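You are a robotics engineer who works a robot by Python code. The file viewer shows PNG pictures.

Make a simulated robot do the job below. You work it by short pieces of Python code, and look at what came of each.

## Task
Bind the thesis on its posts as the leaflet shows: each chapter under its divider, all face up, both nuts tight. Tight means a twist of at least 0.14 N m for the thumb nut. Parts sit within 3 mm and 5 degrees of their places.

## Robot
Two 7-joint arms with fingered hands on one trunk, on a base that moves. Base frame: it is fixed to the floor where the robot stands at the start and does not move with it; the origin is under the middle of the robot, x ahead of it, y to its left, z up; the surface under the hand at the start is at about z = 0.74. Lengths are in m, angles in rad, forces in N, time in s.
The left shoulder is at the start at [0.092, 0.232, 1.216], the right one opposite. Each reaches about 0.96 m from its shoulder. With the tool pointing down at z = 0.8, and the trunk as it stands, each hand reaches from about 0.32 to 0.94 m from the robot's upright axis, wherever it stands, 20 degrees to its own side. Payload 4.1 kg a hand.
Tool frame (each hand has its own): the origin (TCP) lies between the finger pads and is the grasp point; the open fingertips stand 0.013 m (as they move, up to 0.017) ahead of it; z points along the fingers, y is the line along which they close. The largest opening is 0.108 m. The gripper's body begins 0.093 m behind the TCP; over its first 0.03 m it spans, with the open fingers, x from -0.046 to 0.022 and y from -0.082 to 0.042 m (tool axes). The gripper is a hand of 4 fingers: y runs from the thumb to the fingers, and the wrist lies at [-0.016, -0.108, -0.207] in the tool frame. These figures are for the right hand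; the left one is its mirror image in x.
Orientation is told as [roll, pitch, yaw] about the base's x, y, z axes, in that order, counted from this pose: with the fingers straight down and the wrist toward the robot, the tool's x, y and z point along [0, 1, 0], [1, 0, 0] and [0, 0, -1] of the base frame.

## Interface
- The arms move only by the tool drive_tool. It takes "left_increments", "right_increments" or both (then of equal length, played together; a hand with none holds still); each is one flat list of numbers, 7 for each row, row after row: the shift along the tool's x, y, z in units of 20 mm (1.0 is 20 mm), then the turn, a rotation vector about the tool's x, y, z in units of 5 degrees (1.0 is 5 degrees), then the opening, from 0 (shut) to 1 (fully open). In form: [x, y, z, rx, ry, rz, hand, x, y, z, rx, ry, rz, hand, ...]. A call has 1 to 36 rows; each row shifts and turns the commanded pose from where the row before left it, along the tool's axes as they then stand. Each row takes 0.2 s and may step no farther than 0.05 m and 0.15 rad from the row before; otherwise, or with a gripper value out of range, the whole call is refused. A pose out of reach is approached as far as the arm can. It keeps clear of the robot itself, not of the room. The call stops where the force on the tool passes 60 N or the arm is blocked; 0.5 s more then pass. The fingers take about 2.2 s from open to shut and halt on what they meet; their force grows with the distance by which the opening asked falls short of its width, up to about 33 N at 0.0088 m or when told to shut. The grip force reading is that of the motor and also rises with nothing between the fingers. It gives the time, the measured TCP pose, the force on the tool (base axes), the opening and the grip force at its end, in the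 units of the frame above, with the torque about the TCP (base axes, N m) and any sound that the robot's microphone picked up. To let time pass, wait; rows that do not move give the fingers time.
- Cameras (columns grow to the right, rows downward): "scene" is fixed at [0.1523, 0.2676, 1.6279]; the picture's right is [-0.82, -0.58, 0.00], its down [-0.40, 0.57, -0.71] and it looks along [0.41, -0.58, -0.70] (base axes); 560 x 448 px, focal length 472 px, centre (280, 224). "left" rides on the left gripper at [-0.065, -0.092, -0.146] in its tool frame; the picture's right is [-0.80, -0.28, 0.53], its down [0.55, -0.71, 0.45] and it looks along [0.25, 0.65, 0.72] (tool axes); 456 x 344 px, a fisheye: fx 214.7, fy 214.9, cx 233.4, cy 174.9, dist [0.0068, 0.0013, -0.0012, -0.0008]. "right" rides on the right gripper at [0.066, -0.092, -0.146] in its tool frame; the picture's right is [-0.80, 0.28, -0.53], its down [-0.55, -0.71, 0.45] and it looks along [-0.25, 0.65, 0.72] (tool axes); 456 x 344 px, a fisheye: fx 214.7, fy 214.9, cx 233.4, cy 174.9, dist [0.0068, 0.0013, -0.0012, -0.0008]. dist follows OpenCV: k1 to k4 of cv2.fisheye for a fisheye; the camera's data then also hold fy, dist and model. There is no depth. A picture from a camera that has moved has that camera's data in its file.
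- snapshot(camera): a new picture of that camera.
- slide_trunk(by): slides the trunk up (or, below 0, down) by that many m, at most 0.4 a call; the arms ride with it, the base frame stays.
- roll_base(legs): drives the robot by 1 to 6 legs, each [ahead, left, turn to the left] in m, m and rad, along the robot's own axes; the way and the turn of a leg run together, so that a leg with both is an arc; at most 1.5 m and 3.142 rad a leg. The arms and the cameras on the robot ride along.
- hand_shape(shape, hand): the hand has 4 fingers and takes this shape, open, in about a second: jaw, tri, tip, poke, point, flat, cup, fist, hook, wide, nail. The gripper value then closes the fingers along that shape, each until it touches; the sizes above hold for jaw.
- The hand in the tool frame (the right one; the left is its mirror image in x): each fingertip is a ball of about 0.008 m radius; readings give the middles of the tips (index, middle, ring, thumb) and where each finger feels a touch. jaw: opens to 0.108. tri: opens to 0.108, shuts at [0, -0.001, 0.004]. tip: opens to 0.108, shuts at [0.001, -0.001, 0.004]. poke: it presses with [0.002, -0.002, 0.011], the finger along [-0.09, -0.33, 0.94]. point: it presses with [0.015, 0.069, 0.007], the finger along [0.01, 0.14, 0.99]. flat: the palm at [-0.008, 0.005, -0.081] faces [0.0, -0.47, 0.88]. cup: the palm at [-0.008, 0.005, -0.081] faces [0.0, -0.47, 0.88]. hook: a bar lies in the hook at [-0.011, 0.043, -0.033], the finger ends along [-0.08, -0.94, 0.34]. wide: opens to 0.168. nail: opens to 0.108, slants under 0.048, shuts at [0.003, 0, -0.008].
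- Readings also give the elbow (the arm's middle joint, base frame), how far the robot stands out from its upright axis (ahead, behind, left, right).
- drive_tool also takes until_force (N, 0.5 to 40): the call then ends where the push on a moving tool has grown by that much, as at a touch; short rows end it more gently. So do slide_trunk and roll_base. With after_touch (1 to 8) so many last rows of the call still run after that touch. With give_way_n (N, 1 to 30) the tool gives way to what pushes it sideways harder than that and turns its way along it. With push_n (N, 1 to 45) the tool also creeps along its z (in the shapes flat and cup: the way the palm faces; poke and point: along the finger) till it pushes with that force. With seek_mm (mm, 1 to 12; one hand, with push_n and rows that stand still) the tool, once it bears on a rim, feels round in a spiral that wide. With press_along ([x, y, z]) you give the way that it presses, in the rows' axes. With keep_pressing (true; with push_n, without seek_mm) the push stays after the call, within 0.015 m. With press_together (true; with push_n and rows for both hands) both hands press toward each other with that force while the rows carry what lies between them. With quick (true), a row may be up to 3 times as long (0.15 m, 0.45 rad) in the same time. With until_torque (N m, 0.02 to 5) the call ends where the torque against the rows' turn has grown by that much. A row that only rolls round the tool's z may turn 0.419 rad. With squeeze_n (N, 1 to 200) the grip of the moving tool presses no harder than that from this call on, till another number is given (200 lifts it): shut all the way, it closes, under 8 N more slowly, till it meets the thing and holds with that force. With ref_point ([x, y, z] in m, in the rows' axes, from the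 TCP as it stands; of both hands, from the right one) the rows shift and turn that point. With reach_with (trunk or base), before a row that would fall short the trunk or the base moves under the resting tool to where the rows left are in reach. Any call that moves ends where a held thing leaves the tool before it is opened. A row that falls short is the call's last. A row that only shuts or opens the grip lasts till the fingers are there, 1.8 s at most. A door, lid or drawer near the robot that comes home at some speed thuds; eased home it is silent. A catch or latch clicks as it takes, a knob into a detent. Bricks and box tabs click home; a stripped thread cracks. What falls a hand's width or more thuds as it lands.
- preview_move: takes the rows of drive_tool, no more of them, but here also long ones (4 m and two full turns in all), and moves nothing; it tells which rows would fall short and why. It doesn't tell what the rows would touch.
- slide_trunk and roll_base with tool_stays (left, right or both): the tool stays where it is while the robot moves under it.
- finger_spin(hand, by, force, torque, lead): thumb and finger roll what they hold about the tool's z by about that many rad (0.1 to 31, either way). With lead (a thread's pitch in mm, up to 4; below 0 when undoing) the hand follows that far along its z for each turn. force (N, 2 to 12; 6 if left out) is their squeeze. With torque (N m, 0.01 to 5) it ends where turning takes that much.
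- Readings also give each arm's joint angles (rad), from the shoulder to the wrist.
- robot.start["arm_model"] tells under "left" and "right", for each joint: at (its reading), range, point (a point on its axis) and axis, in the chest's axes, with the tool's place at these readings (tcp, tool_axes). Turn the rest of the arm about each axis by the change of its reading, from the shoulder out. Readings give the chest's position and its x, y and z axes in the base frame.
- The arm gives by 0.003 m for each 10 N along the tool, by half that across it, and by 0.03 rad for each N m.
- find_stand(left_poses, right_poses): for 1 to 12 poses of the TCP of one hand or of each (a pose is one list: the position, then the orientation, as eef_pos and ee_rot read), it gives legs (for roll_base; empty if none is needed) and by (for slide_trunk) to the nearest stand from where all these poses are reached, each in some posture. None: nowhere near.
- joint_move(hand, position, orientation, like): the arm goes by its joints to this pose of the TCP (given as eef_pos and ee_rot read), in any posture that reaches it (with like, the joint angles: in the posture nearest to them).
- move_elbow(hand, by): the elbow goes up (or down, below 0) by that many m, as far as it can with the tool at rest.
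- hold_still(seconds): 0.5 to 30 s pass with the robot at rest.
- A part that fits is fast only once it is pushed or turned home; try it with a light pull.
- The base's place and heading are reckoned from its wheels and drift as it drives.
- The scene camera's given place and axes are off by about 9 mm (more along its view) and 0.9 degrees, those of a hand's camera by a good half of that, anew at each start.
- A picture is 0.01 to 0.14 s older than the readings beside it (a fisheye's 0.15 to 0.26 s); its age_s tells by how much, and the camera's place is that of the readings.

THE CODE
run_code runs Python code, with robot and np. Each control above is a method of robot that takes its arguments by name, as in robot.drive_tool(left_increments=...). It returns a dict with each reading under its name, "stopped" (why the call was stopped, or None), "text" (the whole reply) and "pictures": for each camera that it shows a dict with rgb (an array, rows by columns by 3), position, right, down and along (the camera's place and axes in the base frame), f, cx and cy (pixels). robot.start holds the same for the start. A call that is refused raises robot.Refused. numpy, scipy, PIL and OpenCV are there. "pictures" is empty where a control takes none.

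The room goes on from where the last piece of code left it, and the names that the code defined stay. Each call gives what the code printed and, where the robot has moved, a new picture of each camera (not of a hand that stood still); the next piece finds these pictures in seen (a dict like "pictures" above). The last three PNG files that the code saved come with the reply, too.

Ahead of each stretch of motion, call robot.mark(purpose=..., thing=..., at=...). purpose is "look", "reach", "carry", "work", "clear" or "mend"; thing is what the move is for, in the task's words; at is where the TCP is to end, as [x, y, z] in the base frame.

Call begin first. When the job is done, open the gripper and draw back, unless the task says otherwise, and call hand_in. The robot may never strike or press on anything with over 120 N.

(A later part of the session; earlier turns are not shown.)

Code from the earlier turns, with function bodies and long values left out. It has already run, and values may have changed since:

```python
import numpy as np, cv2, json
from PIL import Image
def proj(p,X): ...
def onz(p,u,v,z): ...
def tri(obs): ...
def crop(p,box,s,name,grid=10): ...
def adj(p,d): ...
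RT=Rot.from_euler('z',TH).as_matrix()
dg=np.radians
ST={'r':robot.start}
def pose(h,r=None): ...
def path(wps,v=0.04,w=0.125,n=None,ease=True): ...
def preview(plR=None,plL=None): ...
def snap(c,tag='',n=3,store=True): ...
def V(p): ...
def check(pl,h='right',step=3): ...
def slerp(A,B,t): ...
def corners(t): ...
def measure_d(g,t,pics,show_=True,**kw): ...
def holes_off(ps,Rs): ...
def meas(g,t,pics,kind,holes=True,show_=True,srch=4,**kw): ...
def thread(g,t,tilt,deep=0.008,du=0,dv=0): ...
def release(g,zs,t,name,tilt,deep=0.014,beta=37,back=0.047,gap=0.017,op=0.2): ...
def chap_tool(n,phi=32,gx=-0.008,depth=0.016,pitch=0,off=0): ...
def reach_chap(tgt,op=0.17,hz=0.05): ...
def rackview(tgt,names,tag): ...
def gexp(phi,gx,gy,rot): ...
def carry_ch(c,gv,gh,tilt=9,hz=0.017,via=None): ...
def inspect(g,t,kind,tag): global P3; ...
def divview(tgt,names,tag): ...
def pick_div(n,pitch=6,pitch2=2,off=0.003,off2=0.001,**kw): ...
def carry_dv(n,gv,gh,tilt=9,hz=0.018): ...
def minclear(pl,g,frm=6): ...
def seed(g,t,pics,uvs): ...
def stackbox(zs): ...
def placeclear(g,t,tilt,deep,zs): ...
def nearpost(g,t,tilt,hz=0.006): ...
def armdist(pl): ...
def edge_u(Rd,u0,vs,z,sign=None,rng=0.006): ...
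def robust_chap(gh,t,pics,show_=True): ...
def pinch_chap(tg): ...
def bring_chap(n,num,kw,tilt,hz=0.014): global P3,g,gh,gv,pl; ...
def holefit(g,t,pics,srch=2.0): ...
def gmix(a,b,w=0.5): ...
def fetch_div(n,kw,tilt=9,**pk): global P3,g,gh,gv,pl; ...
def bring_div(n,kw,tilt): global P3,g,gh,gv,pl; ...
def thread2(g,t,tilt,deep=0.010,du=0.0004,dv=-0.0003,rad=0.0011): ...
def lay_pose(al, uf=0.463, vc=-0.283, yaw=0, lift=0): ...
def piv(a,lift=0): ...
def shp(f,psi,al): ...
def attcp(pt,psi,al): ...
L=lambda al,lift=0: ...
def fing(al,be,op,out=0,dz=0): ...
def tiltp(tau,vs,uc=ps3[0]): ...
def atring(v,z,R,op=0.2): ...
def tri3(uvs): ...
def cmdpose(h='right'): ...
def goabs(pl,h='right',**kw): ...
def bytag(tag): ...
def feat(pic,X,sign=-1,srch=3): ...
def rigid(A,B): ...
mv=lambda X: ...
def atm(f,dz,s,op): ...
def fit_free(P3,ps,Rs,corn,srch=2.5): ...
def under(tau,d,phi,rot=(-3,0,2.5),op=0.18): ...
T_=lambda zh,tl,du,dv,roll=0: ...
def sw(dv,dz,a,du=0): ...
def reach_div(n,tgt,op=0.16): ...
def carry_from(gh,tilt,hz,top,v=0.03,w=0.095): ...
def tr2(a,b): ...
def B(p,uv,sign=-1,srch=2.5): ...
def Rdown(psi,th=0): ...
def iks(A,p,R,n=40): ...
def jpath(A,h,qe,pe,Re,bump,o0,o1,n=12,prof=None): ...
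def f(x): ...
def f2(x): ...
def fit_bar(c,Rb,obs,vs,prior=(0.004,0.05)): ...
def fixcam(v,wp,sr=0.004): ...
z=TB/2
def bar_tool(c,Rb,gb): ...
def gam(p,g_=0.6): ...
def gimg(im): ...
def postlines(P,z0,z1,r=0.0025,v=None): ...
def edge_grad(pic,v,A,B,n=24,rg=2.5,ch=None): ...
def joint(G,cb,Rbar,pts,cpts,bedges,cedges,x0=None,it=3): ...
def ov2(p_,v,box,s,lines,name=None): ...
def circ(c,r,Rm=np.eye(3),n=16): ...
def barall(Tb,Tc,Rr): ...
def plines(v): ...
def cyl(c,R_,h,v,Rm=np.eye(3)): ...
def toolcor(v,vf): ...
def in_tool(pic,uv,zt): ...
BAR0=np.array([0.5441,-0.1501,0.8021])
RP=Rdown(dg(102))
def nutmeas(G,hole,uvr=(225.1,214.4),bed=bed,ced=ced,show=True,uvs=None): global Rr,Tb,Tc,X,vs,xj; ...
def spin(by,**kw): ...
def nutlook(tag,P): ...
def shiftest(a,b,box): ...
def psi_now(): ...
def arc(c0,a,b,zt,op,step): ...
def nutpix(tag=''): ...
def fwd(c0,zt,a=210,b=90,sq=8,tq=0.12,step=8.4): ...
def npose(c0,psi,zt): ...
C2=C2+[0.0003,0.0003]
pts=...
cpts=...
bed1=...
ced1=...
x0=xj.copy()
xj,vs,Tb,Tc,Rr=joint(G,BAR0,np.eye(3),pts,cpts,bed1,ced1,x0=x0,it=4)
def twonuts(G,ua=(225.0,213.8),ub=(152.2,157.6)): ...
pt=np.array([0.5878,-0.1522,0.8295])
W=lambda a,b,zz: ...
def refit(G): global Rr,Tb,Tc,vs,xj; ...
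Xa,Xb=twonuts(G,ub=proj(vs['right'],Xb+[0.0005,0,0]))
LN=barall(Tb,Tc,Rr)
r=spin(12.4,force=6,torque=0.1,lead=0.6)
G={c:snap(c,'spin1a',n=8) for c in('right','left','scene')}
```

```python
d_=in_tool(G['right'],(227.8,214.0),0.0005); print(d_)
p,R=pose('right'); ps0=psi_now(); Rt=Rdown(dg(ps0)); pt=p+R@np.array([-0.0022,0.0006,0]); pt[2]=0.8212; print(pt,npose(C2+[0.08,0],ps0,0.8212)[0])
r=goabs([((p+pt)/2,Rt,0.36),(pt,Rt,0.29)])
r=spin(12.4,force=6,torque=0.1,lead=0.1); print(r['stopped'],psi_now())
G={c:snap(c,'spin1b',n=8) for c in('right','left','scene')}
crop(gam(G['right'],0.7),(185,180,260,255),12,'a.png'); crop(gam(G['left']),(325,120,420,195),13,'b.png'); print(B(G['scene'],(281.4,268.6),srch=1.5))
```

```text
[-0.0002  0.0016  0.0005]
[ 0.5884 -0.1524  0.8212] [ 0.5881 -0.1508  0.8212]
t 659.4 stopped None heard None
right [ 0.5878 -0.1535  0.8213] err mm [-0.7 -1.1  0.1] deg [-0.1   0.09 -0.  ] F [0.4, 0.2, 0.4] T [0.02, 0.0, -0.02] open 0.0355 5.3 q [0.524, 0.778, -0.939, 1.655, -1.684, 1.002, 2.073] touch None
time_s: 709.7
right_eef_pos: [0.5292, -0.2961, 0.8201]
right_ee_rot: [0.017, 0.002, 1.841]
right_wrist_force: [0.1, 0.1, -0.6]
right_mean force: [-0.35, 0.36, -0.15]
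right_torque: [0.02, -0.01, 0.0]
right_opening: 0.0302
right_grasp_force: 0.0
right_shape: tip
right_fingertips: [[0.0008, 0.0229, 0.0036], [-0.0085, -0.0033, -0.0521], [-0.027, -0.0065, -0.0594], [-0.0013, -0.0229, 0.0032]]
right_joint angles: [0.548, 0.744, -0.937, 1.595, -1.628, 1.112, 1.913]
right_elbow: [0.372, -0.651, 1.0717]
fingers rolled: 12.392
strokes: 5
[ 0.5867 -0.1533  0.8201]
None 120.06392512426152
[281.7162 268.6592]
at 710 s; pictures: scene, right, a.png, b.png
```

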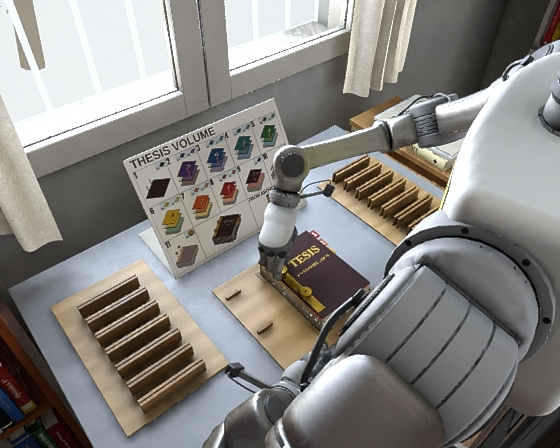

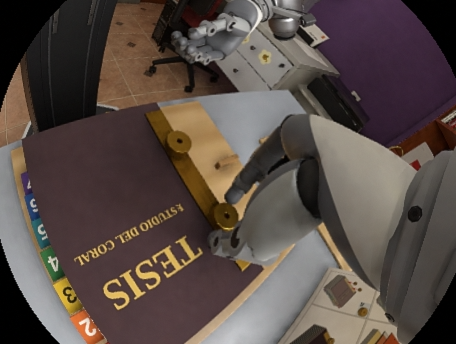

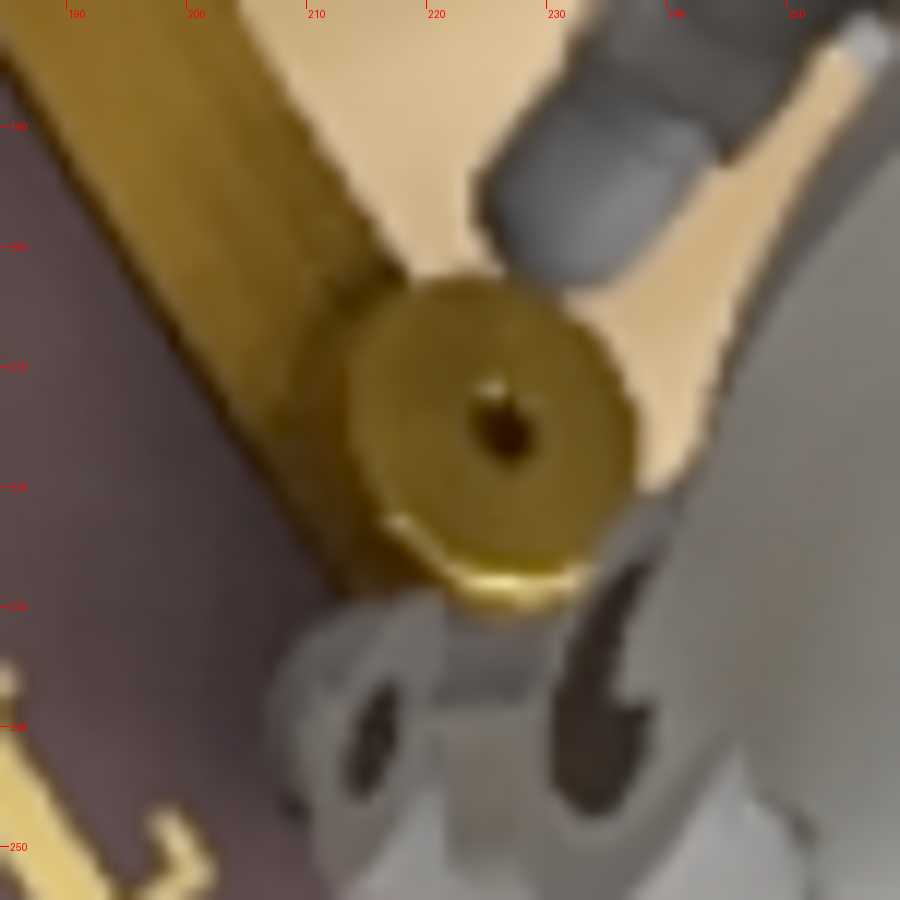

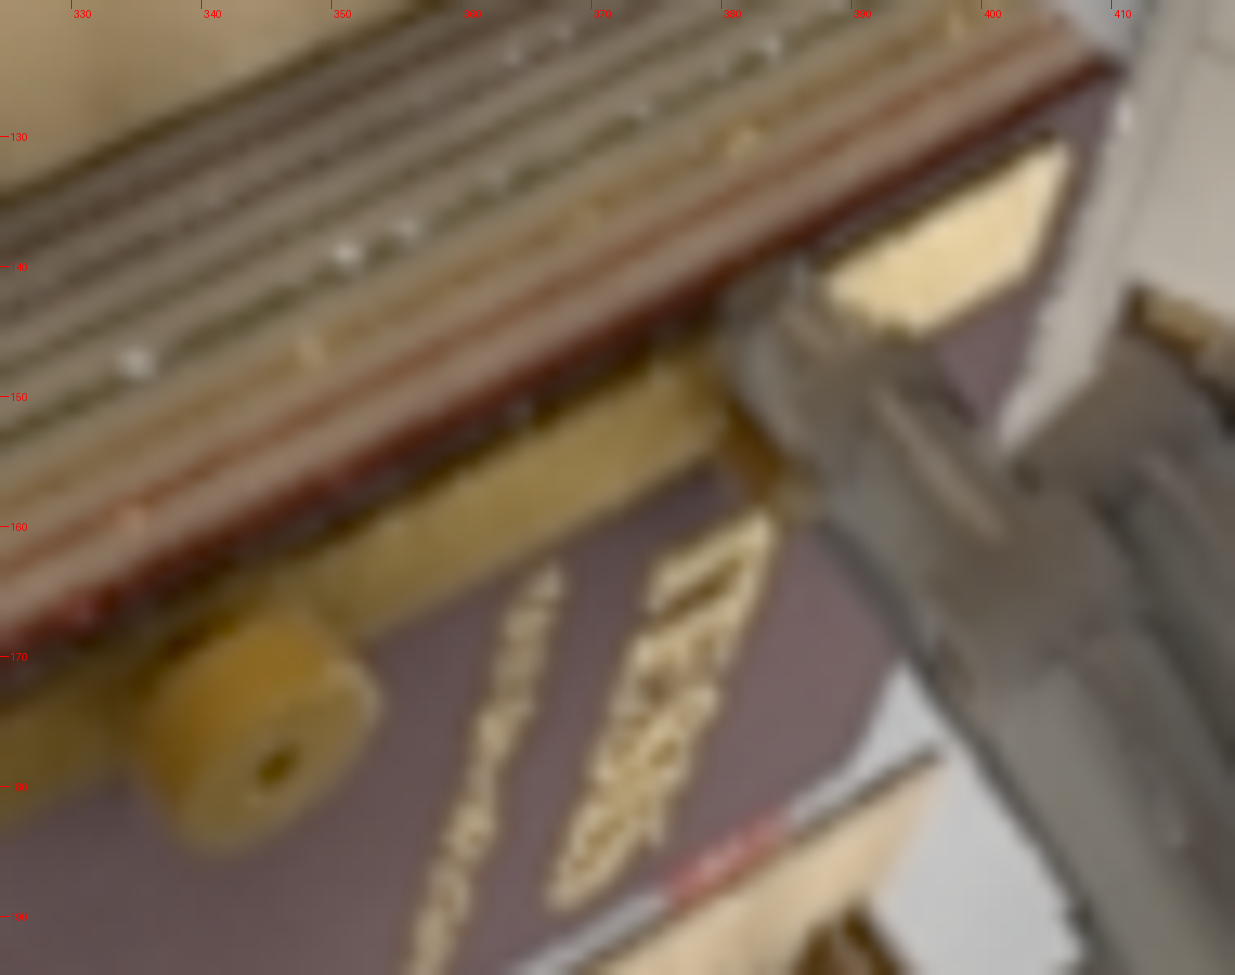

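```python
C1=C2+[0.0798,-0.0017]; ZT=0.8205
ps0=psi_now(); plb=arc(C1,ps0,205,ZT+0.0003,0.32,8.4); rr=preview(plb+arc(C1,205,92,ZT,0,8))
r=goabs(plb,until_force=5)
Rp=nutpix('back1b')
```

```text
every row is in reach
right fingertips at the last pose, as now bent (base frame): [[0.536, -0.274, 0.816], [0.539, -0.302, 0.872], [0.556, -0.309, 0.88], [0.527, -0.319, 0.817]]
t 712.4 stopped None heard None
right [ 0.5835 -0.15    0.8206] err mm [-0.6  1.9 -0.2] deg [0.18 0.15 0.16] F [0.5, -0.2, -0.2] T [-0.01, 0.05, 0.03] open 0.0342 0.0 q [0.909, 0.506, -1.279, 1.314, -1.607, 1.723, 0.775] touch None
nut hole px [223.1535 217.2663] in tool at z=0.001 [ 0.002  -0.0023  0.001 ]
at 712 s; pictures: scene, right, left, a.png
```

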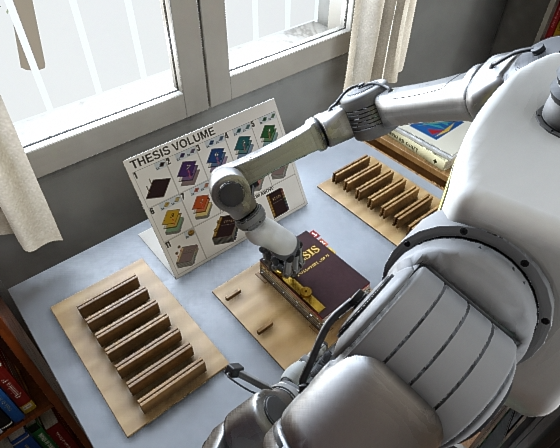

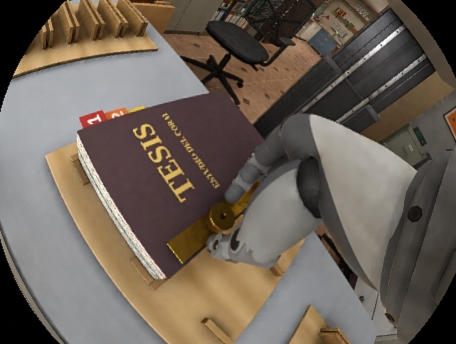

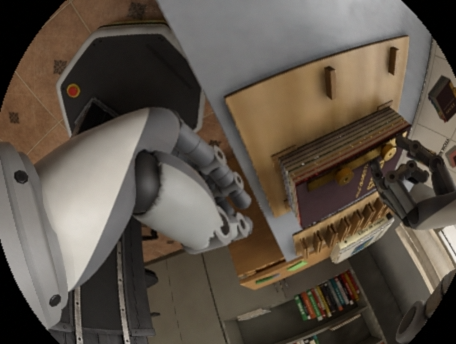

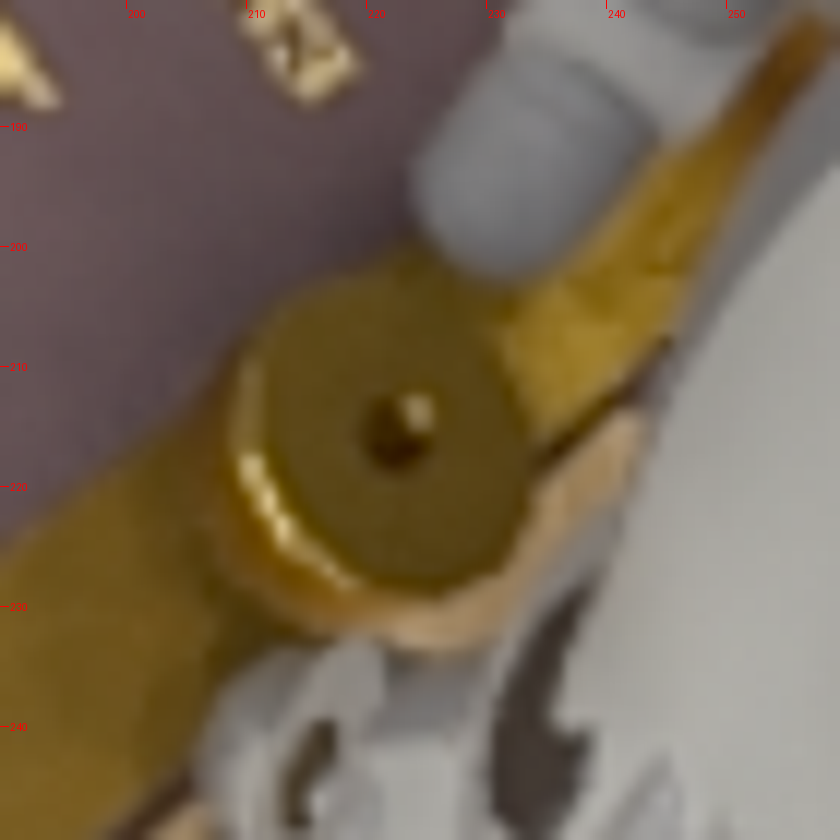

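```python
a=npose(C1,205,ZT)
r=goabs([(*a,0)]*4,squeeze_n=8)
if r['right_grasp_force']>6:
    r=goabs(arc(C1,205,95,ZT,0,5.5),until_torque=0.12); print('psi',round(psi_now(),1))
Rp=nutpix('fwd1b')
```

```text
t 714.3 stopped None heard None
right [ 0.5844 -0.1503  0.8209] err mm [0.3 1.6 0.4] deg [0.08 0.1  0.04] F [-1.0, 2.4, 0.8] T [0.0, 0.02, 0.02] open 0.0201 7.1 q [0.908, 0.506, -1.281, 1.311, -1.607, 1.721, 0.773] touch [[0.0009, 0.0115, 0.004], None, None, [0.0003, -0.013, 0.0032]]
t 716.0 stopped stopped in row 5 (right hand): the torque grew by the amount asked; the commanded pose is now the measured one heard None
right [ 0.5843 -0.1482  0.8209] err mm [-4.1  4.9  0.4] deg [ 0.3   0.24 87.46] F [2.0, 4.1, -0.1] T [0.0, 0.01, 0.07] open 0.0182 7.7 q [0.819, 0.559, -1.166, 1.332, -1.552, 1.611, 1.045] touch [[0.0016, 0.0091, 0.0034], None, None, [0.0021, -0.0147, 0.0027]]
psi 182.5
nut hole px [229.4392 212.1733] in tool at z=0.001 [-0.0013  0.0037  0.001 ]
at 716 s; pictures: scene, right, left, a.png
```

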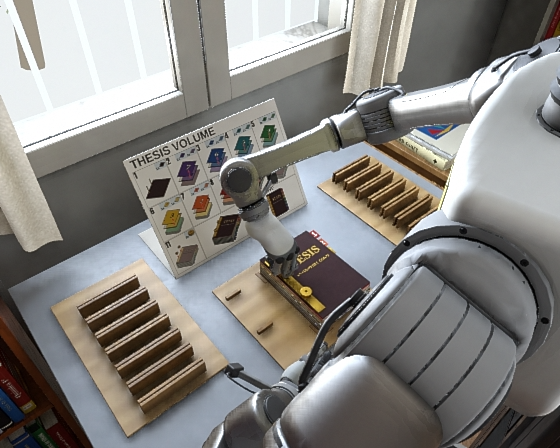

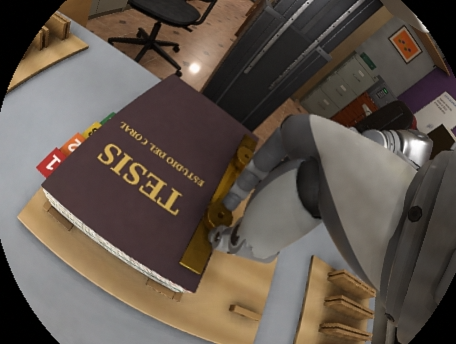

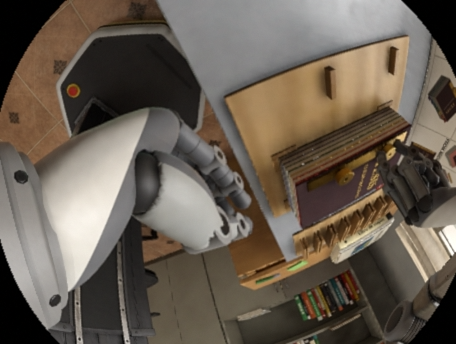

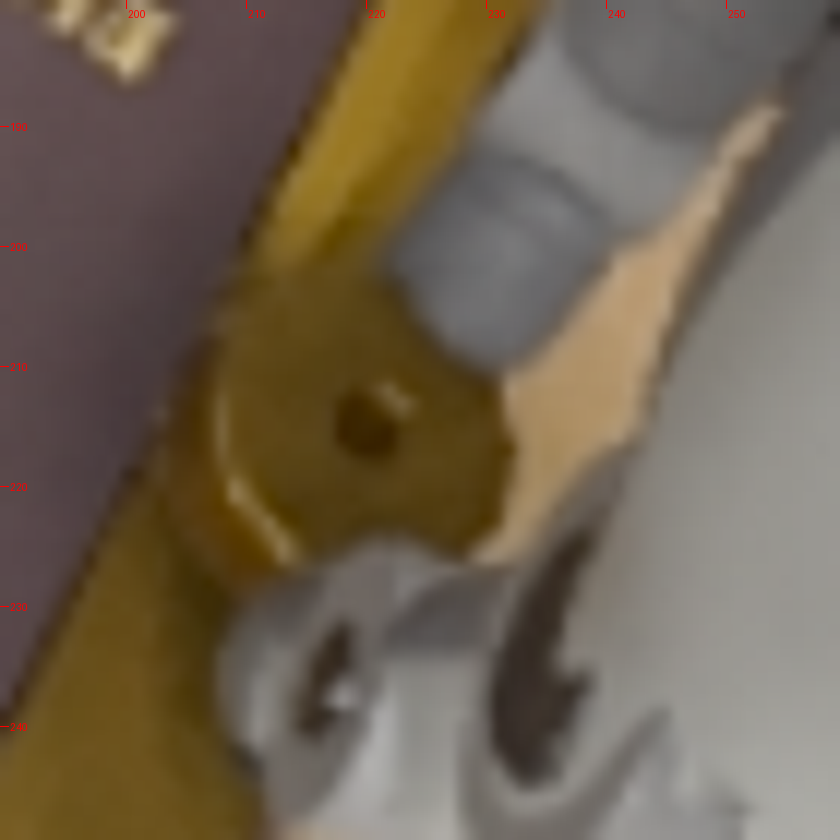

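```python
ps0=psi_now(); p,R=pose('right')
pl=[(p,R,0.29),(*npose(C1,ps0-6,ZT),0.29)]+arc(C1,ps0-6,134,ZT,0.29,8.4)+[(*npose(C1,130,0.8178),0.28)]
r=goabs(pl,until_force=4)
Rp=nutpix('reg1')
```

```text
t 718.3 stopped None heard None
right [ 0.5865 -0.1521  0.8164] err mm [-0.6 -0.  -1.4] deg [-0.18  0.3  -0.2 ] F [0.1, -0.1, 0.0] T [0.02, -0.01, -0.03] open 0.0318 0.0 q [0.592, 0.721, -0.979, 1.538, -1.576, 1.176, 1.745] touch None
nut hole px [227.5577 213.4153] in tool at z=0.001 [-0.0019  0.0027  0.001 ]
at 718 s; pictures: scene, right, left, a.png
```

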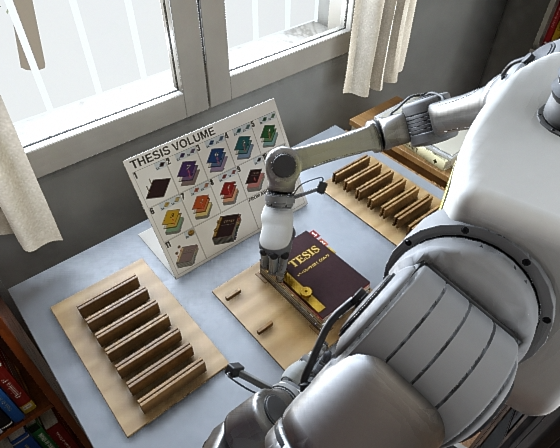

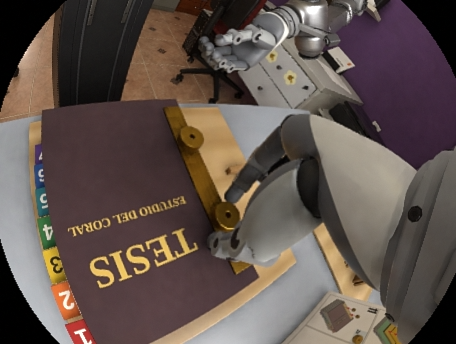

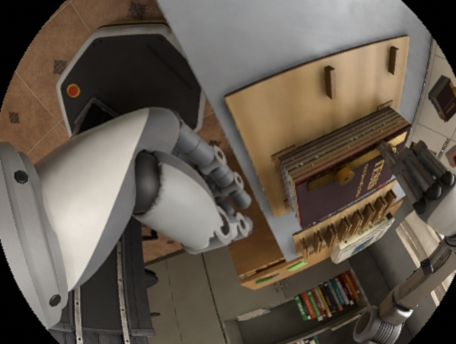

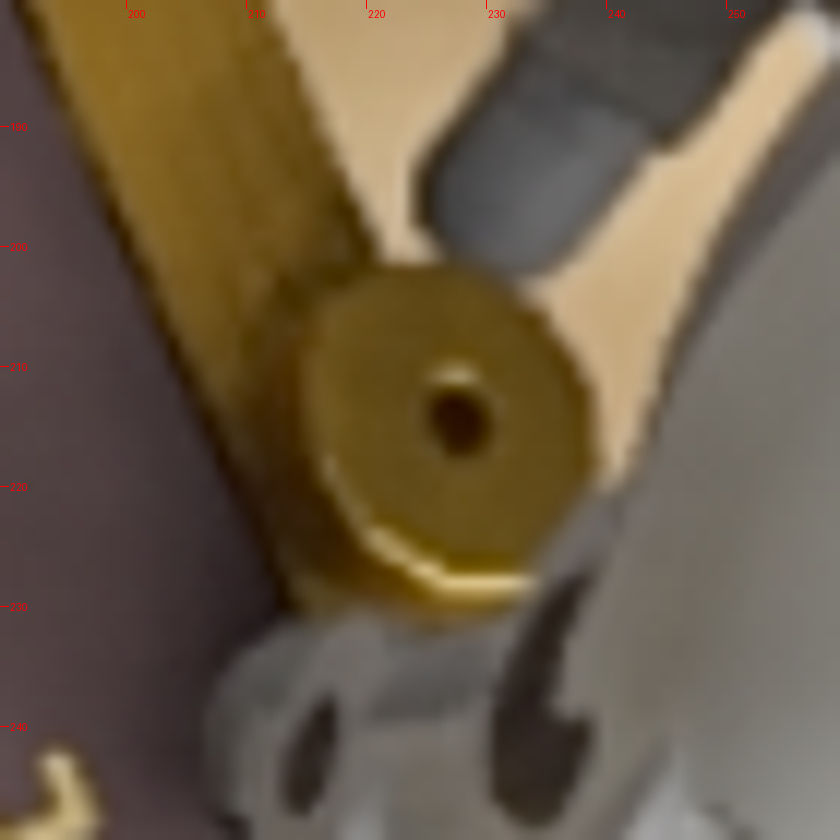

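```python
a=npose(C1,130,0.8178)
r=goabs([(*a,0)]*3,squeeze_n=15); T0=r['right_torque']
if r['right_grasp_force']>12:
    r=goabs(arc(C1,130,88,0.8178,0,2.5),until_torque=0.21); print('psi',round(psi_now(),1),T0)
Rp=nutpix('tight1')
```

```text
t 719.4 stopped None heard None
right [ 0.5863 -0.1505  0.8177] err mm [-0.8  1.6 -0.1] deg [-0.18  0.3  -0.08] F [0.2, -1.0, -0.7] T [-0.01, 0.01, -0.05] open 0.0197 14.8 q [0.593, 0.719, -0.981, 1.538, -1.578, 1.176, 1.745] touch [[0.002, 0.0098, 0.0041], None, None, [-0.0015, -0.0135, 0.0033]]
t 724.3 stopped stopped in row 13 (right hand): the torque grew by the amount asked; the commanded pose is now the measured one heard None
right [ 0.5874 -0.1522  0.818 ] err mm [-1.2  1.2  0.2] deg [-0.13  0.22 12.98] F [-1.0, 2.7, 0.5] T [0.0, 0.01, 0.2] open 0.0187 14.3 q [0.476, 0.787, -0.906, 1.703, -1.792, 0.932, 2.276] touch [[0.0004, 0.0106, 0.0041], None, None, [0.0016, -0.0128, 0.0034]]
psi 101.0 [-0.01, 0.01, -0.05]
nut hole px [227.2364 216.7184] in tool at z=0.001 [-0.0017  0.0004  0.001 ]
at 724 s; pictures: scene, right, left, a.png
```

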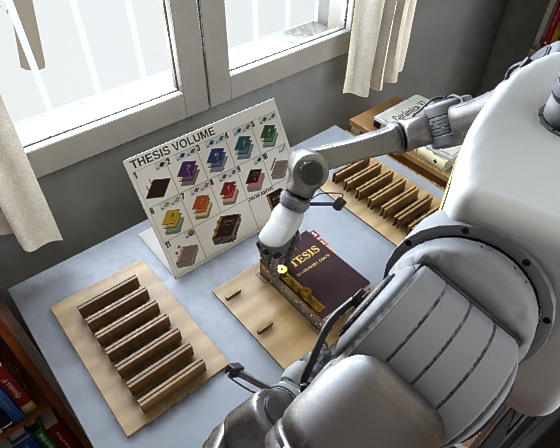

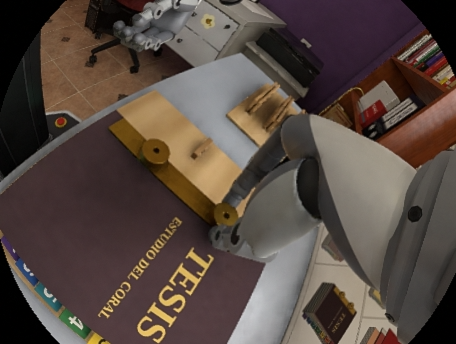

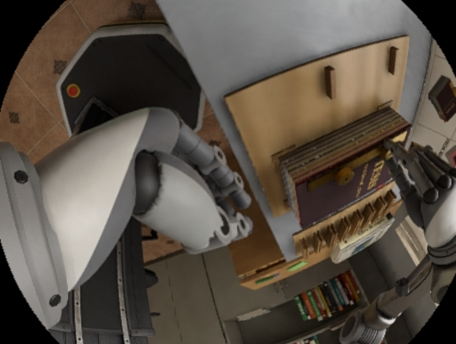

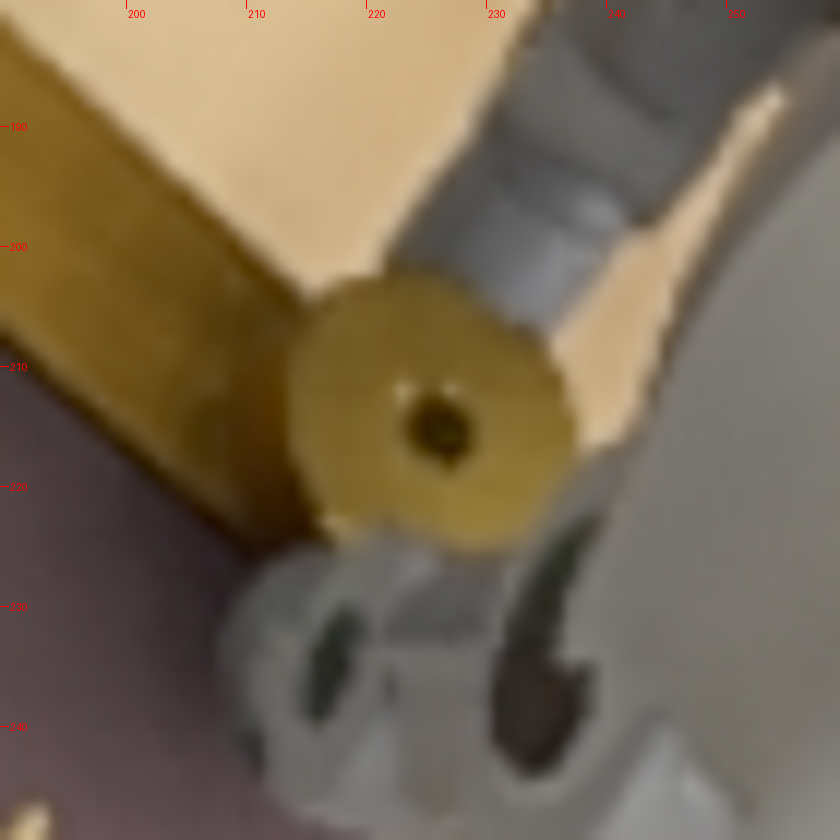

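```python
Ts=[]
for i in range(4):
    r=robot.hold_still(seconds=0.5); ST['r']=r; Ts.append(r['right_torque'][2]); print(r['right_torque'],r.get('right_mean force'),r.get('right_touch'),r.get('heard'))
print(np.mean(Ts))
G={c:snap(c,'t1',n=8) for c in('right','left','scene')}
refit(G); Xa,Xb=twonuts(G,ua=(226.0,215.2),ub=proj(vs['right'],Xb))
```

```text
[0.01, 0.06, 0.17] [-1.27, 2.11, -0.08] [[0.0002, 0.0111, 0.0035], None, None, [0.0012, -0.0129, 0.0031]] None
[0.03, 0.02, 0.2] [-0.88, 1.84, -0.15] [[-0.0005, 0.0107, 0.0038], None, None, [0.001, -0.0132, 0.0031]] None
[0.01, 0.04, 0.18] [-0.75, 1.93, 0.18] [[-0.0003, 0.0111, 0.0042], None, None, [0.0002, -0.0136, 0.0026]] None
[-0.02, -0.01, 0.21] [-0.12, 2.0, -0.14] [[0.0, 0.0108, 0.0041], None, None, [0.001, -0.0127, 0.0034]] None
0.19
pts [-0.1  1.3  0.3  0.8  0.4  0.1 -0.  -0.8 -0.2 -0.   0.1 -0.1] 
cpts [-0.2 -0.3 -0.5 -0.2]
[(0, 'r', 23, -0.01, 0.04), (0, 'r', 24, 0.02, 0.07), (0, 'r', 21, 0.05, 0.45), (0, 'r', 24, -0.01, 0.12), (0, 's', 24, -0.04, 0.06), (0, 's', 7, -0.38, 0.03), (0, 's', 8, -0.05, 0.05), (0, 's', 24, 0.11, 0.03), (0, 'l', 22, 0.17, 0.28), (1, 'r', 24, 0.02, 0.18), (1, 'r', 24, -0.01, 0.07), (1, 's', 24, -0.15, 0.04), (1, 's', 22, -0.18, 0.09)]
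bar [ 0.5438 -0.1515  0.8052] [-0.799  -0.3823 -0.0814] cover [ 0.5443 -0.212   0.8024] 0.10854467542724804 cam [-2.8  1.6 -0.3] [ 0.6  0.7 -0.5]
bar holes (underside) - cover holes [array([-0.4, -1.6,  1.6]), array([-0.4, -1.4,  1.1])] cover holes [array([ 0.5841, -0.1499,  0.8024]), array([ 0.5041, -0.15  ,  0.8024])]
[281.2938 268.8483] [305.6078 290.5928] [156.2913 152.196 ] [array([0.2, 0.1]), array([0.1, 0.1])] [array([0., 0.]), array([0., 0.])]
far nut [ 0.584  -0.1511  0.8189] - hole [ 0.2  0.4 11.9] near nut [ 0.5051 -0.152   0.8189] - hole [ 1.3 -0.6 12.4] diff [-1.1  1.  -0.5]
at 726 s; pictures: scene
```

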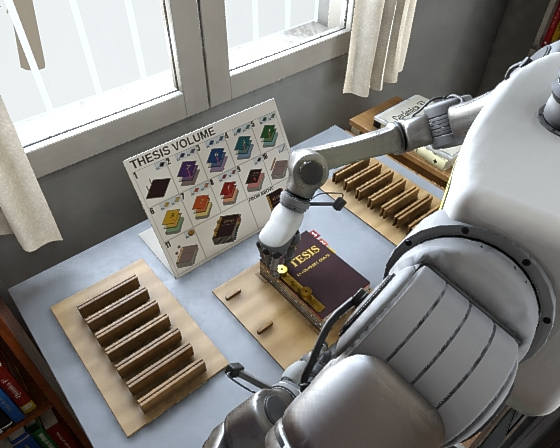

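```python
a_=bytag('onn1')['scene']; b_=G['scene']; print(a_['position'],b_['position'])
for nm,bx in (('rack',(70,275,200,400)),('leaflet',(130,140,230,230)),('board corner',(207,275,250,305)),('support',(252,318,278,340)),('book near corner',(308,300,335,325)),('book far',(335,255,372,290)),('stack side',(285,298,312,322))):
    print(nm,shiftest(a_,b_,bx))
a2=bytag('onn1')['left']; b2=G['left']
for nm,bx in (('support',(315,58,345,104)),('board corner',(215,80,250,115)),('book near end',(270,150,330,215)),('nut',(330,162,358,190))):
    print(nm,shiftest(a2,b2,bx))
M=Image.new('RGB',(1500,750)); M.paste(crop(gam(a_),(250,225,375,350),6,None),(0,0)); M.paste(crop(gam(b_),(250,225,375,350),6,None),(750,0)); M.save('a.png')
M=Image.new('RGB',(1500,750)); M.paste(crop(gam(a2),(262,105,387,230),6,None),(0,0)); M.paste(crop(gam(b2),(262,105,387,230),6,None),(750,0)); M.save('b.png')
```

```text
[0.1523 0.2676 1.6279] [0.1523 0.2676 1.6279]
rack (array([ 0., -0.], dtype=float32), 1.0)
leaflet (array([-0.  ,  0.01], dtype=float32), 1.0)
board corner (array([-0.  , -0.17], dtype=float32), 0.969)
support (array([-0.02, -0.19], dtype=float32), 0.98)
book near corner (array([-0.07, -0.38], dtype=float32), 0.96)
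book far (array([-0.2 , -0.21], dtype=float32), 0.991)
stack side (array([-0.16, -0.21], dtype=float32), 0.966)
support (array([0.19, 0.18], dtype=float32), 0.987)
board corner (array([ 0.5 , -0.17], dtype=float32), 0.987)
book near end (array([ 0.49, -0.29], dtype=float32), 0.955)
nut (array([ 0.94, -0.57], dtype=float32), 0.991)
at 726 s; pictures: a.png, b.png
```

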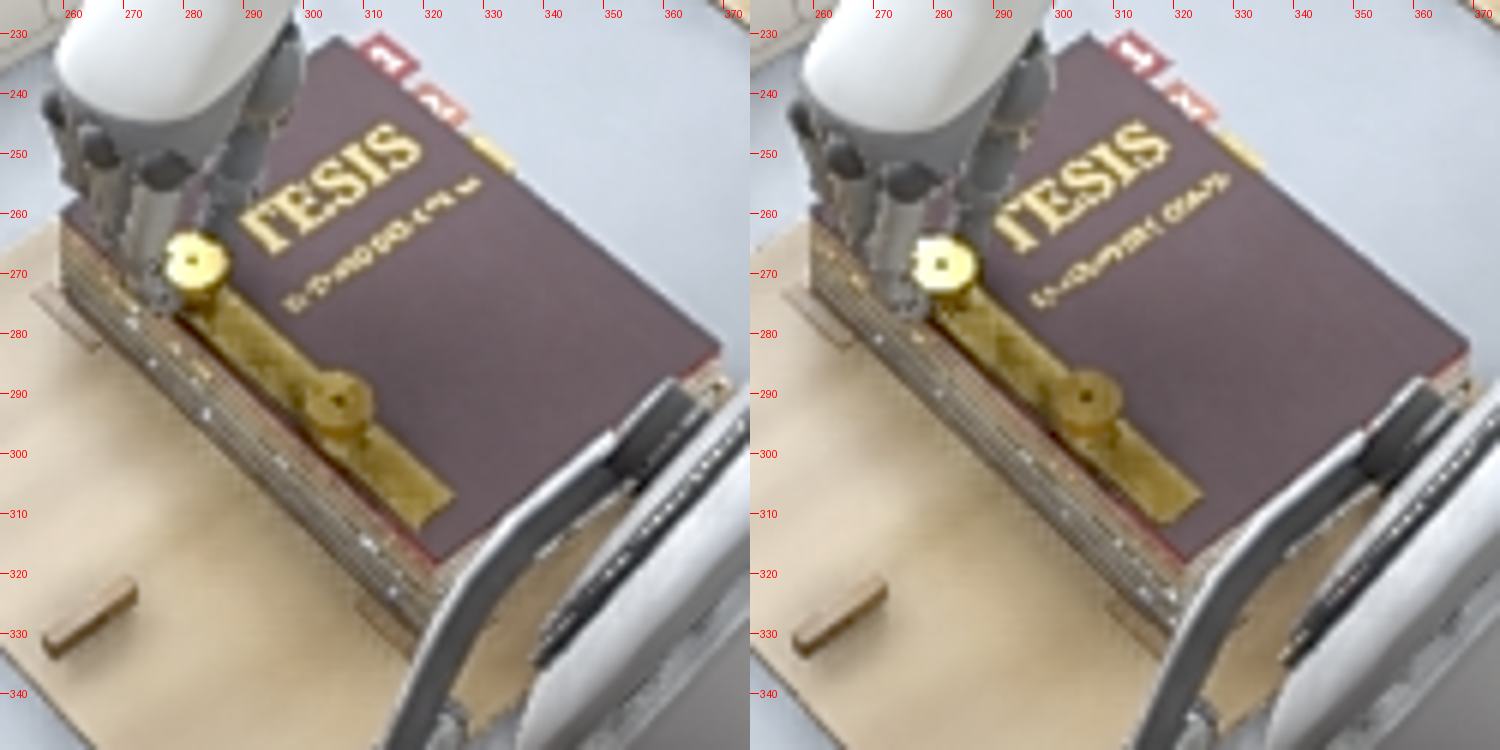

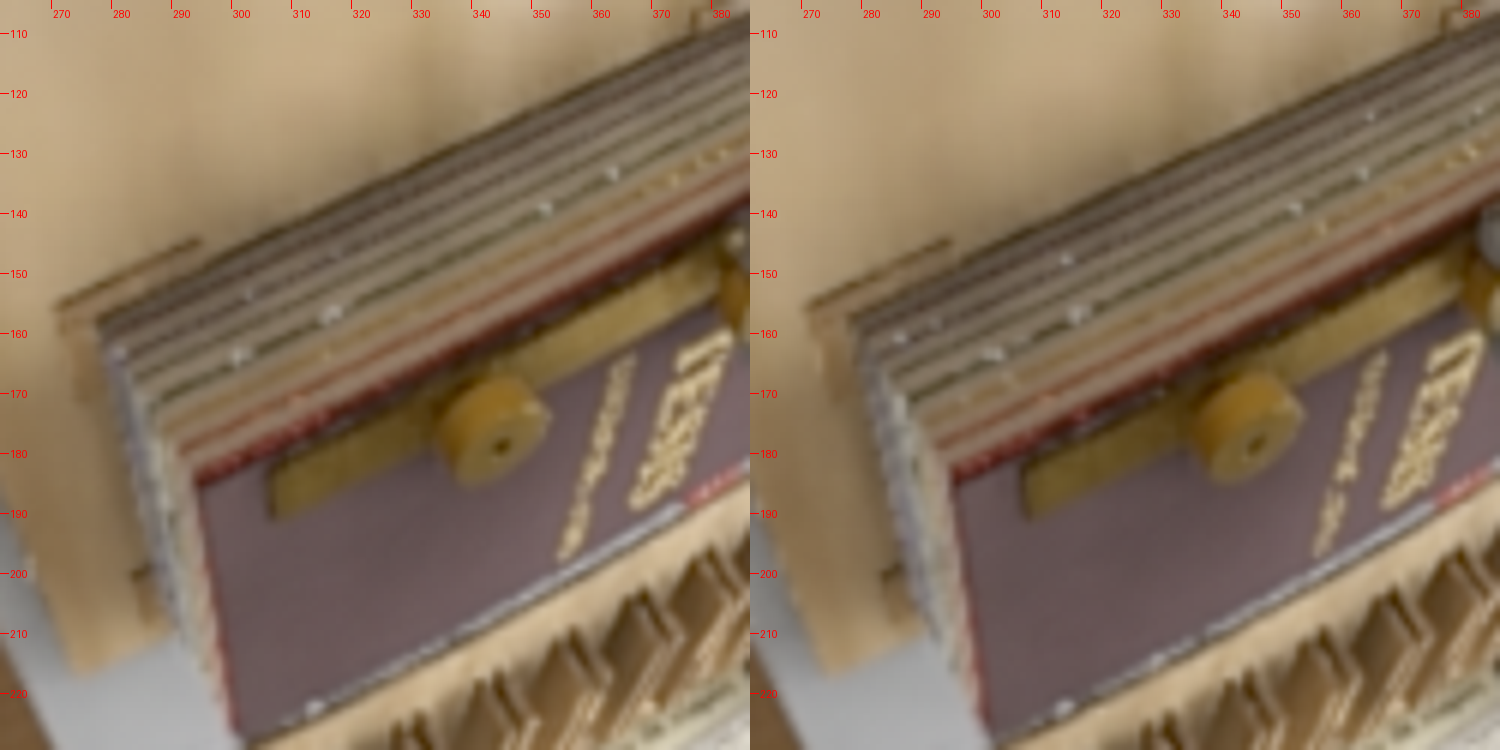

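```python
robot.mark(purpose='clear',thing='far thumb nut',at=list(RT@np.array([0.585,-0.152,0.838])))
p0,R0=cmdpose('right')
r=goabs([(p0,R0,0.32),(p0+[0,0,0.008],R0,0.33),(p0+[-0.002,0,0.02],R0,0.33)])
C2b=C2+[0.0005,-0.0003]; a=npose(C2b,130,0.8178); p0,R0=cmdpose('right')
w=[(p0,R0,0.33),(np.array([0.548,-0.151,0.846]),slerp(R0,a[1],0.55),0.33),(a[0]+[0.003,0,0.022],a[1],0.33),(a[0]+[0,0,0.011],a[1],0.32),(*a,0.3)]
pl=path(w,v=0.016,w=0.1); print([np.round(x[0],3).tolist() for x in pl])
robot.mark(purpose='reach',thing='near thumb nut',at=list(RT@a[0]))
r=goabs(pl[:-3]); r=goabs(pl[-3:],until_force=4)
Rp=nutpix('chk2')
```

```text
t 728.3 stopped None heard None
right [ 0.5867 -0.1533  0.8382] err mm [ 0.4 -1.7  0.2] deg [-0.11 -0.02 -0.46] F [-0.1, -0.1, 0.1] T [-0.01, 0.0, 0.03] open 0.0355 0.1 q [0.49, 0.81, -0.892, 1.758, -1.799, 0.955, 2.332] touch None
[[0.582, -0.152, 0.84], [0.572, -0.151, 0.843], [0.559, -0.151, 0.845], [0.546, -0.151, 0.846], [0.533, -0.151, 0.845], [0.52, -0.151, 0.843], [0.509, -0.151, 0.835], [0.508, -0.151, 0.824], [0.508, -0.151, 0.818]]
t 729.9 stopped None heard None
right [ 0.5198 -0.1508  0.843 ] err mm [ 0.1 -0.  -0.1] deg [-0.08 -0.45 -0.46] F [-0.4, 0.0, -0.5] T [-0.03, -0.03, -0.03] open 0.0352 0.0 q [0.545, 0.778, -1.0, 1.806, -1.689, 1.115, 1.993] touch None
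t 731.6 stopped None heard None
right [ 0.5101 -0.1512  0.8192] err mm [ 2.3 -0.5  1.4] deg [-0.14 -0.19 -0.54] F [0.1, -0.1, 0.4] T [0.01, 0.01, -0.01] open 0.0322 0.1 q [0.517, 0.757, -1.03, 1.766, -1.703, 1.1, 1.932] touch None
nut hole px [224.8527 212.3452] in tool at z=0.001 [0.0047 0.0008 0.001 ]
at 732 s; pictures: scene, right, a.png
```

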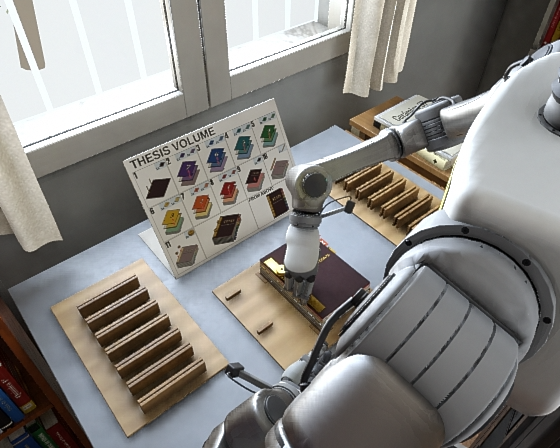

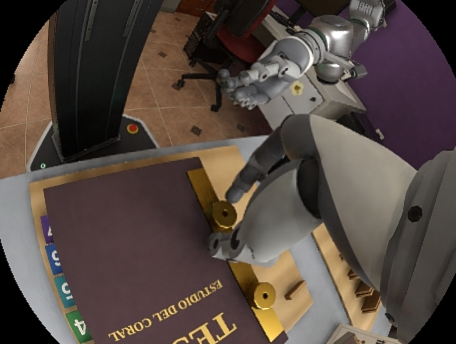

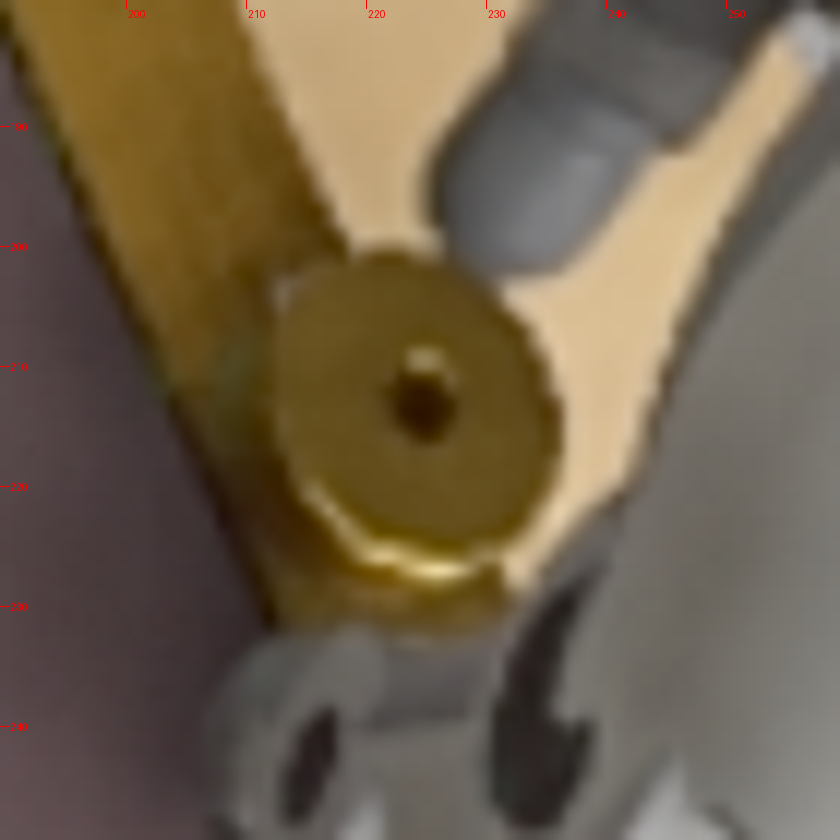

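```python
C2b=C2b+[-0.0008,-0.0002]; a=npose(C2b,130,0.8178)
robot.mark(purpose='work',thing='near thumb nut',at=list(RT@a[0]))
r=goabs([(*a,0)]*3,squeeze_n=15); T0=r['right_torque']
if r['right_grasp_force']>12:
    r=goabs(arc(C2b,130,100,0.8178,0,2.0),until_torque=0.19); print('psi',round(psi_now(),1),T0)
    Ts=[r['right_torque'][2]]
    for i in range(2):
        r=robot.hold_still(seconds=0.5); ST['r']=r; Ts.append(r['right_torque'][2]); print(r['right_torque'],r.get('right_mean force'),r.get('right_touch'),r.get('heard'))
    print(np.mean(Ts))
Rp=nutpix('chk2b')
```

```text
t 733.1 stopped None heard None
right [ 0.5077 -0.1516  0.8182] err mm [ 0.7 -0.6  0.4] deg [-0.07 -0.28 -0.65] F [1.1, 0.5, 0.3] T [0.02, -0.01, -0.13] open 0.0174 14.8 q [0.515, 0.756, -1.03, 1.77, -1.707, 1.096, 1.936] touch [[0.0022, 0.0109, 0.0045], None, None, [-0.0008, -0.0119, 0.0033]]
t 737.1 stopped stopped in row 11 (right hand): the torque grew by the amount asked; the commanded pose is now the measured one heard None
right [ 0.5081 -0.1502  0.8174] err mm [-0.1  1.5 -0.4] deg [0.09 0.32 9.87] F [-0.8, 2.2, -0.6] T [0.04, -0.01, 0.19] open 0.0174 15.3 q [0.421, 0.791, -0.96, 1.862, -1.869, 0.965, 2.281] touch [[0.0018, 0.0111, 0.0037], None, None, [0.0012, -0.0124, 0.0037]]
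psi 109.9 [0.02, -0.01, -0.13]
[0.01, 0.02, 0.2] [-0.92, 1.44, 0.4] [[-0.0008, 0.0109, 0.0037], None, None, [0.0018, -0.0122, 0.0027]] None
[0.04, -0.01, 0.22] [-1.57, 0.86, 0.42] [[-0.0006, 0.0109, 0.0044], None, None, [0.0011, -0.0122, 0.0032]] None
0.20333333333333334
nut hole px [225.3116 213.6724] in tool at z=0.001 [0.0011 0.0001 0.001 ]
at 738 s; pictures: scene, right, a.png
```

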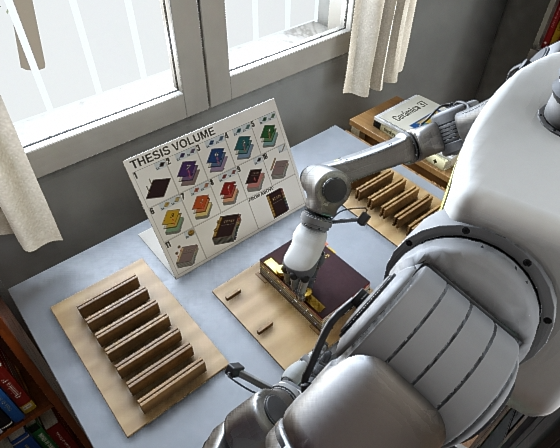

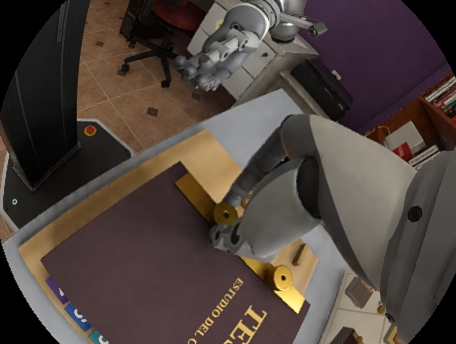

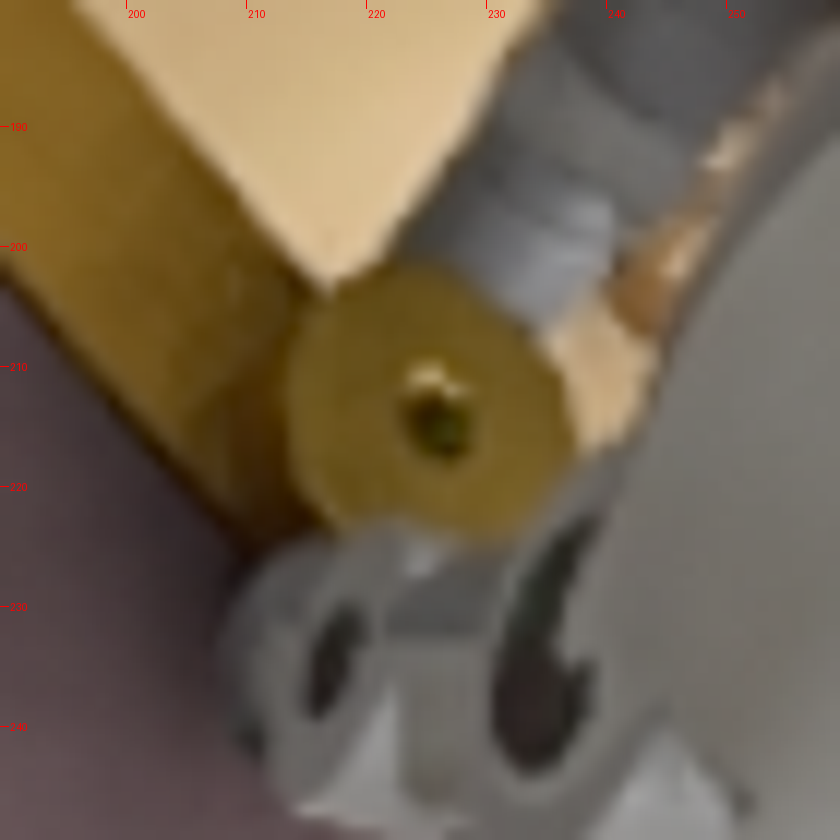

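```python
pe=np.array([0.50,-0.27,0.96])
robot.mark(purpose='clear',thing='bound thesis',at=list(RT@pe))
p0,R0=cmdpose('right')
Re=Rdown(dg(115))
plR=[(p0,R0,0.33),(p0+[0,0,0.008],R0,0.35)]+path([(p0+[0,0,0.008],R0,0.35),(p0+[0,-0.002,0.05],R0,0.6),(np.array([0.505,-0.2,0.925]),Re,1.0),(pe,Re,1.0)],v=0.03)
pL,RL=pose('left'); print(pL,RL)
peL=pL+np.array([0.0,0.10,0.07])
plL=[(pL,RL,0.058)]*2+path([(pL,RL,0.058),(pL*0.6+peL*0.4,RL,0.3),(peL,RL,1.0)],n=len(plR)-2)
check(plR,step=2); check(plL,'left',step=3)
rr=preview(plR,plL)
```

```text
[ 0.3709 -0.069   0.845 ] [[-0.9697 -0.0042  0.2444]
 [-0.2444 -0.0023 -0.9697]
 [ 0.0047 -1.      0.0012]]
0 [ 0.5088 -0.1511  0.8173] [ 0.42  0.79 -0.96  1.84 -1.85  0.96  2.25] 0.0 [(0.034, 'pipI', 'posts'), (0.037, 'pipI', 'stack')]
2 [ 0.5088 -0.1513  0.8359] [ 0.44  0.81 -0.95  1.89 -1.84  0.99  2.3 ] 0.0 [(0.049, 'pipI', 'posts'), (0.055, 'knI', 'lhand')]
4 [ 0.5084 -0.1584  0.8829] [ 0.48  0.86 -0.91  1.99 -1.8   1.04  2.37] 0.0 [(0.056, 'knI', 'lhand'), (0.057, 'pipI', 'lhand')]
6 [ 0.5054 -0.195   0.9211] [ 0.49  0.98 -0.87  2.08 -1.68  1.08  2.29] 0.0 [(0.062, 'pipI', 'lhand'), (0.067, 'knI', 'lhand')]
8 [ 0.5021 -0.24    0.9491] [ 0.45  1.13 -0.82  2.15 -1.57  1.05  2.22] 0.0 [(0.09, 'pipI', 'lhand'), (0.091, 'pipM', 'lhand')]
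10 [ 0.5  -0.27  0.96] [ 0.4   1.23 -0.79  2.18 -1.5   1.02  2.14] 0.0 [(0.113, 'pipM', 'lhand'), (0.115, 'pipI', 'lhand')]
0 [ 0.3709 -0.069   0.845 ] [ 0.3   0.98 -1.38  1.97 -1.69  0.29 -1.09] 0.0 [(-0.102, 'palm', 'lhand'), (-0.094, 'thenar', 'lhand')]
3 [ 0.3709 -0.0528  0.8564] [ 0.29  1.03 -1.36  1.99 -1.6   0.3  -1.18] 0.0 [(-0.102, 'palm', 'lhand'), (-0.094, 'thenar', 'lhand')]
6 [ 0.3709 -0.0123  0.8847] [ 0.25  1.15 -1.29  2.05 -1.4   0.34 -1.38] 0.0 [(-0.102, 'palm', 'lhand'), (-0.074, 'knI', 'lhand')]
9 [0.3709 0.0256 0.9112] [ 0.17  1.25 -1.18  2.09 -1.23  0.41 -1.54] 0.0 [(-0.087, 'palm', 'lhand'), (-0.077, 'pipM', 'lhand')]
10 [0.3709 0.031  0.915 ] [ 0.16  1.26 -1.16  2.1  -1.21  0.42 -1.55] 0.0 [(-0.083, 'palm', 'lhand'), (-0.077, 'pipM', 'lhand')]
every row is in reach
left fingertips at the last pose, as now bent (base frame): [[0.376, -0.068, 0.903], [0.358, -0.068, 0.905], [0.341, -0.064, 0.904], [0.369, -0.067, 0.925]]
right fingertips at the last pose, as now bent (base frame): [[0.413, -0.372, 0.956], [0.425, -0.389, 1.023], [0.443, -0.387, 1.031], [0.42, -0.405, 0.957]]
at 738 s; pictures: scene
```

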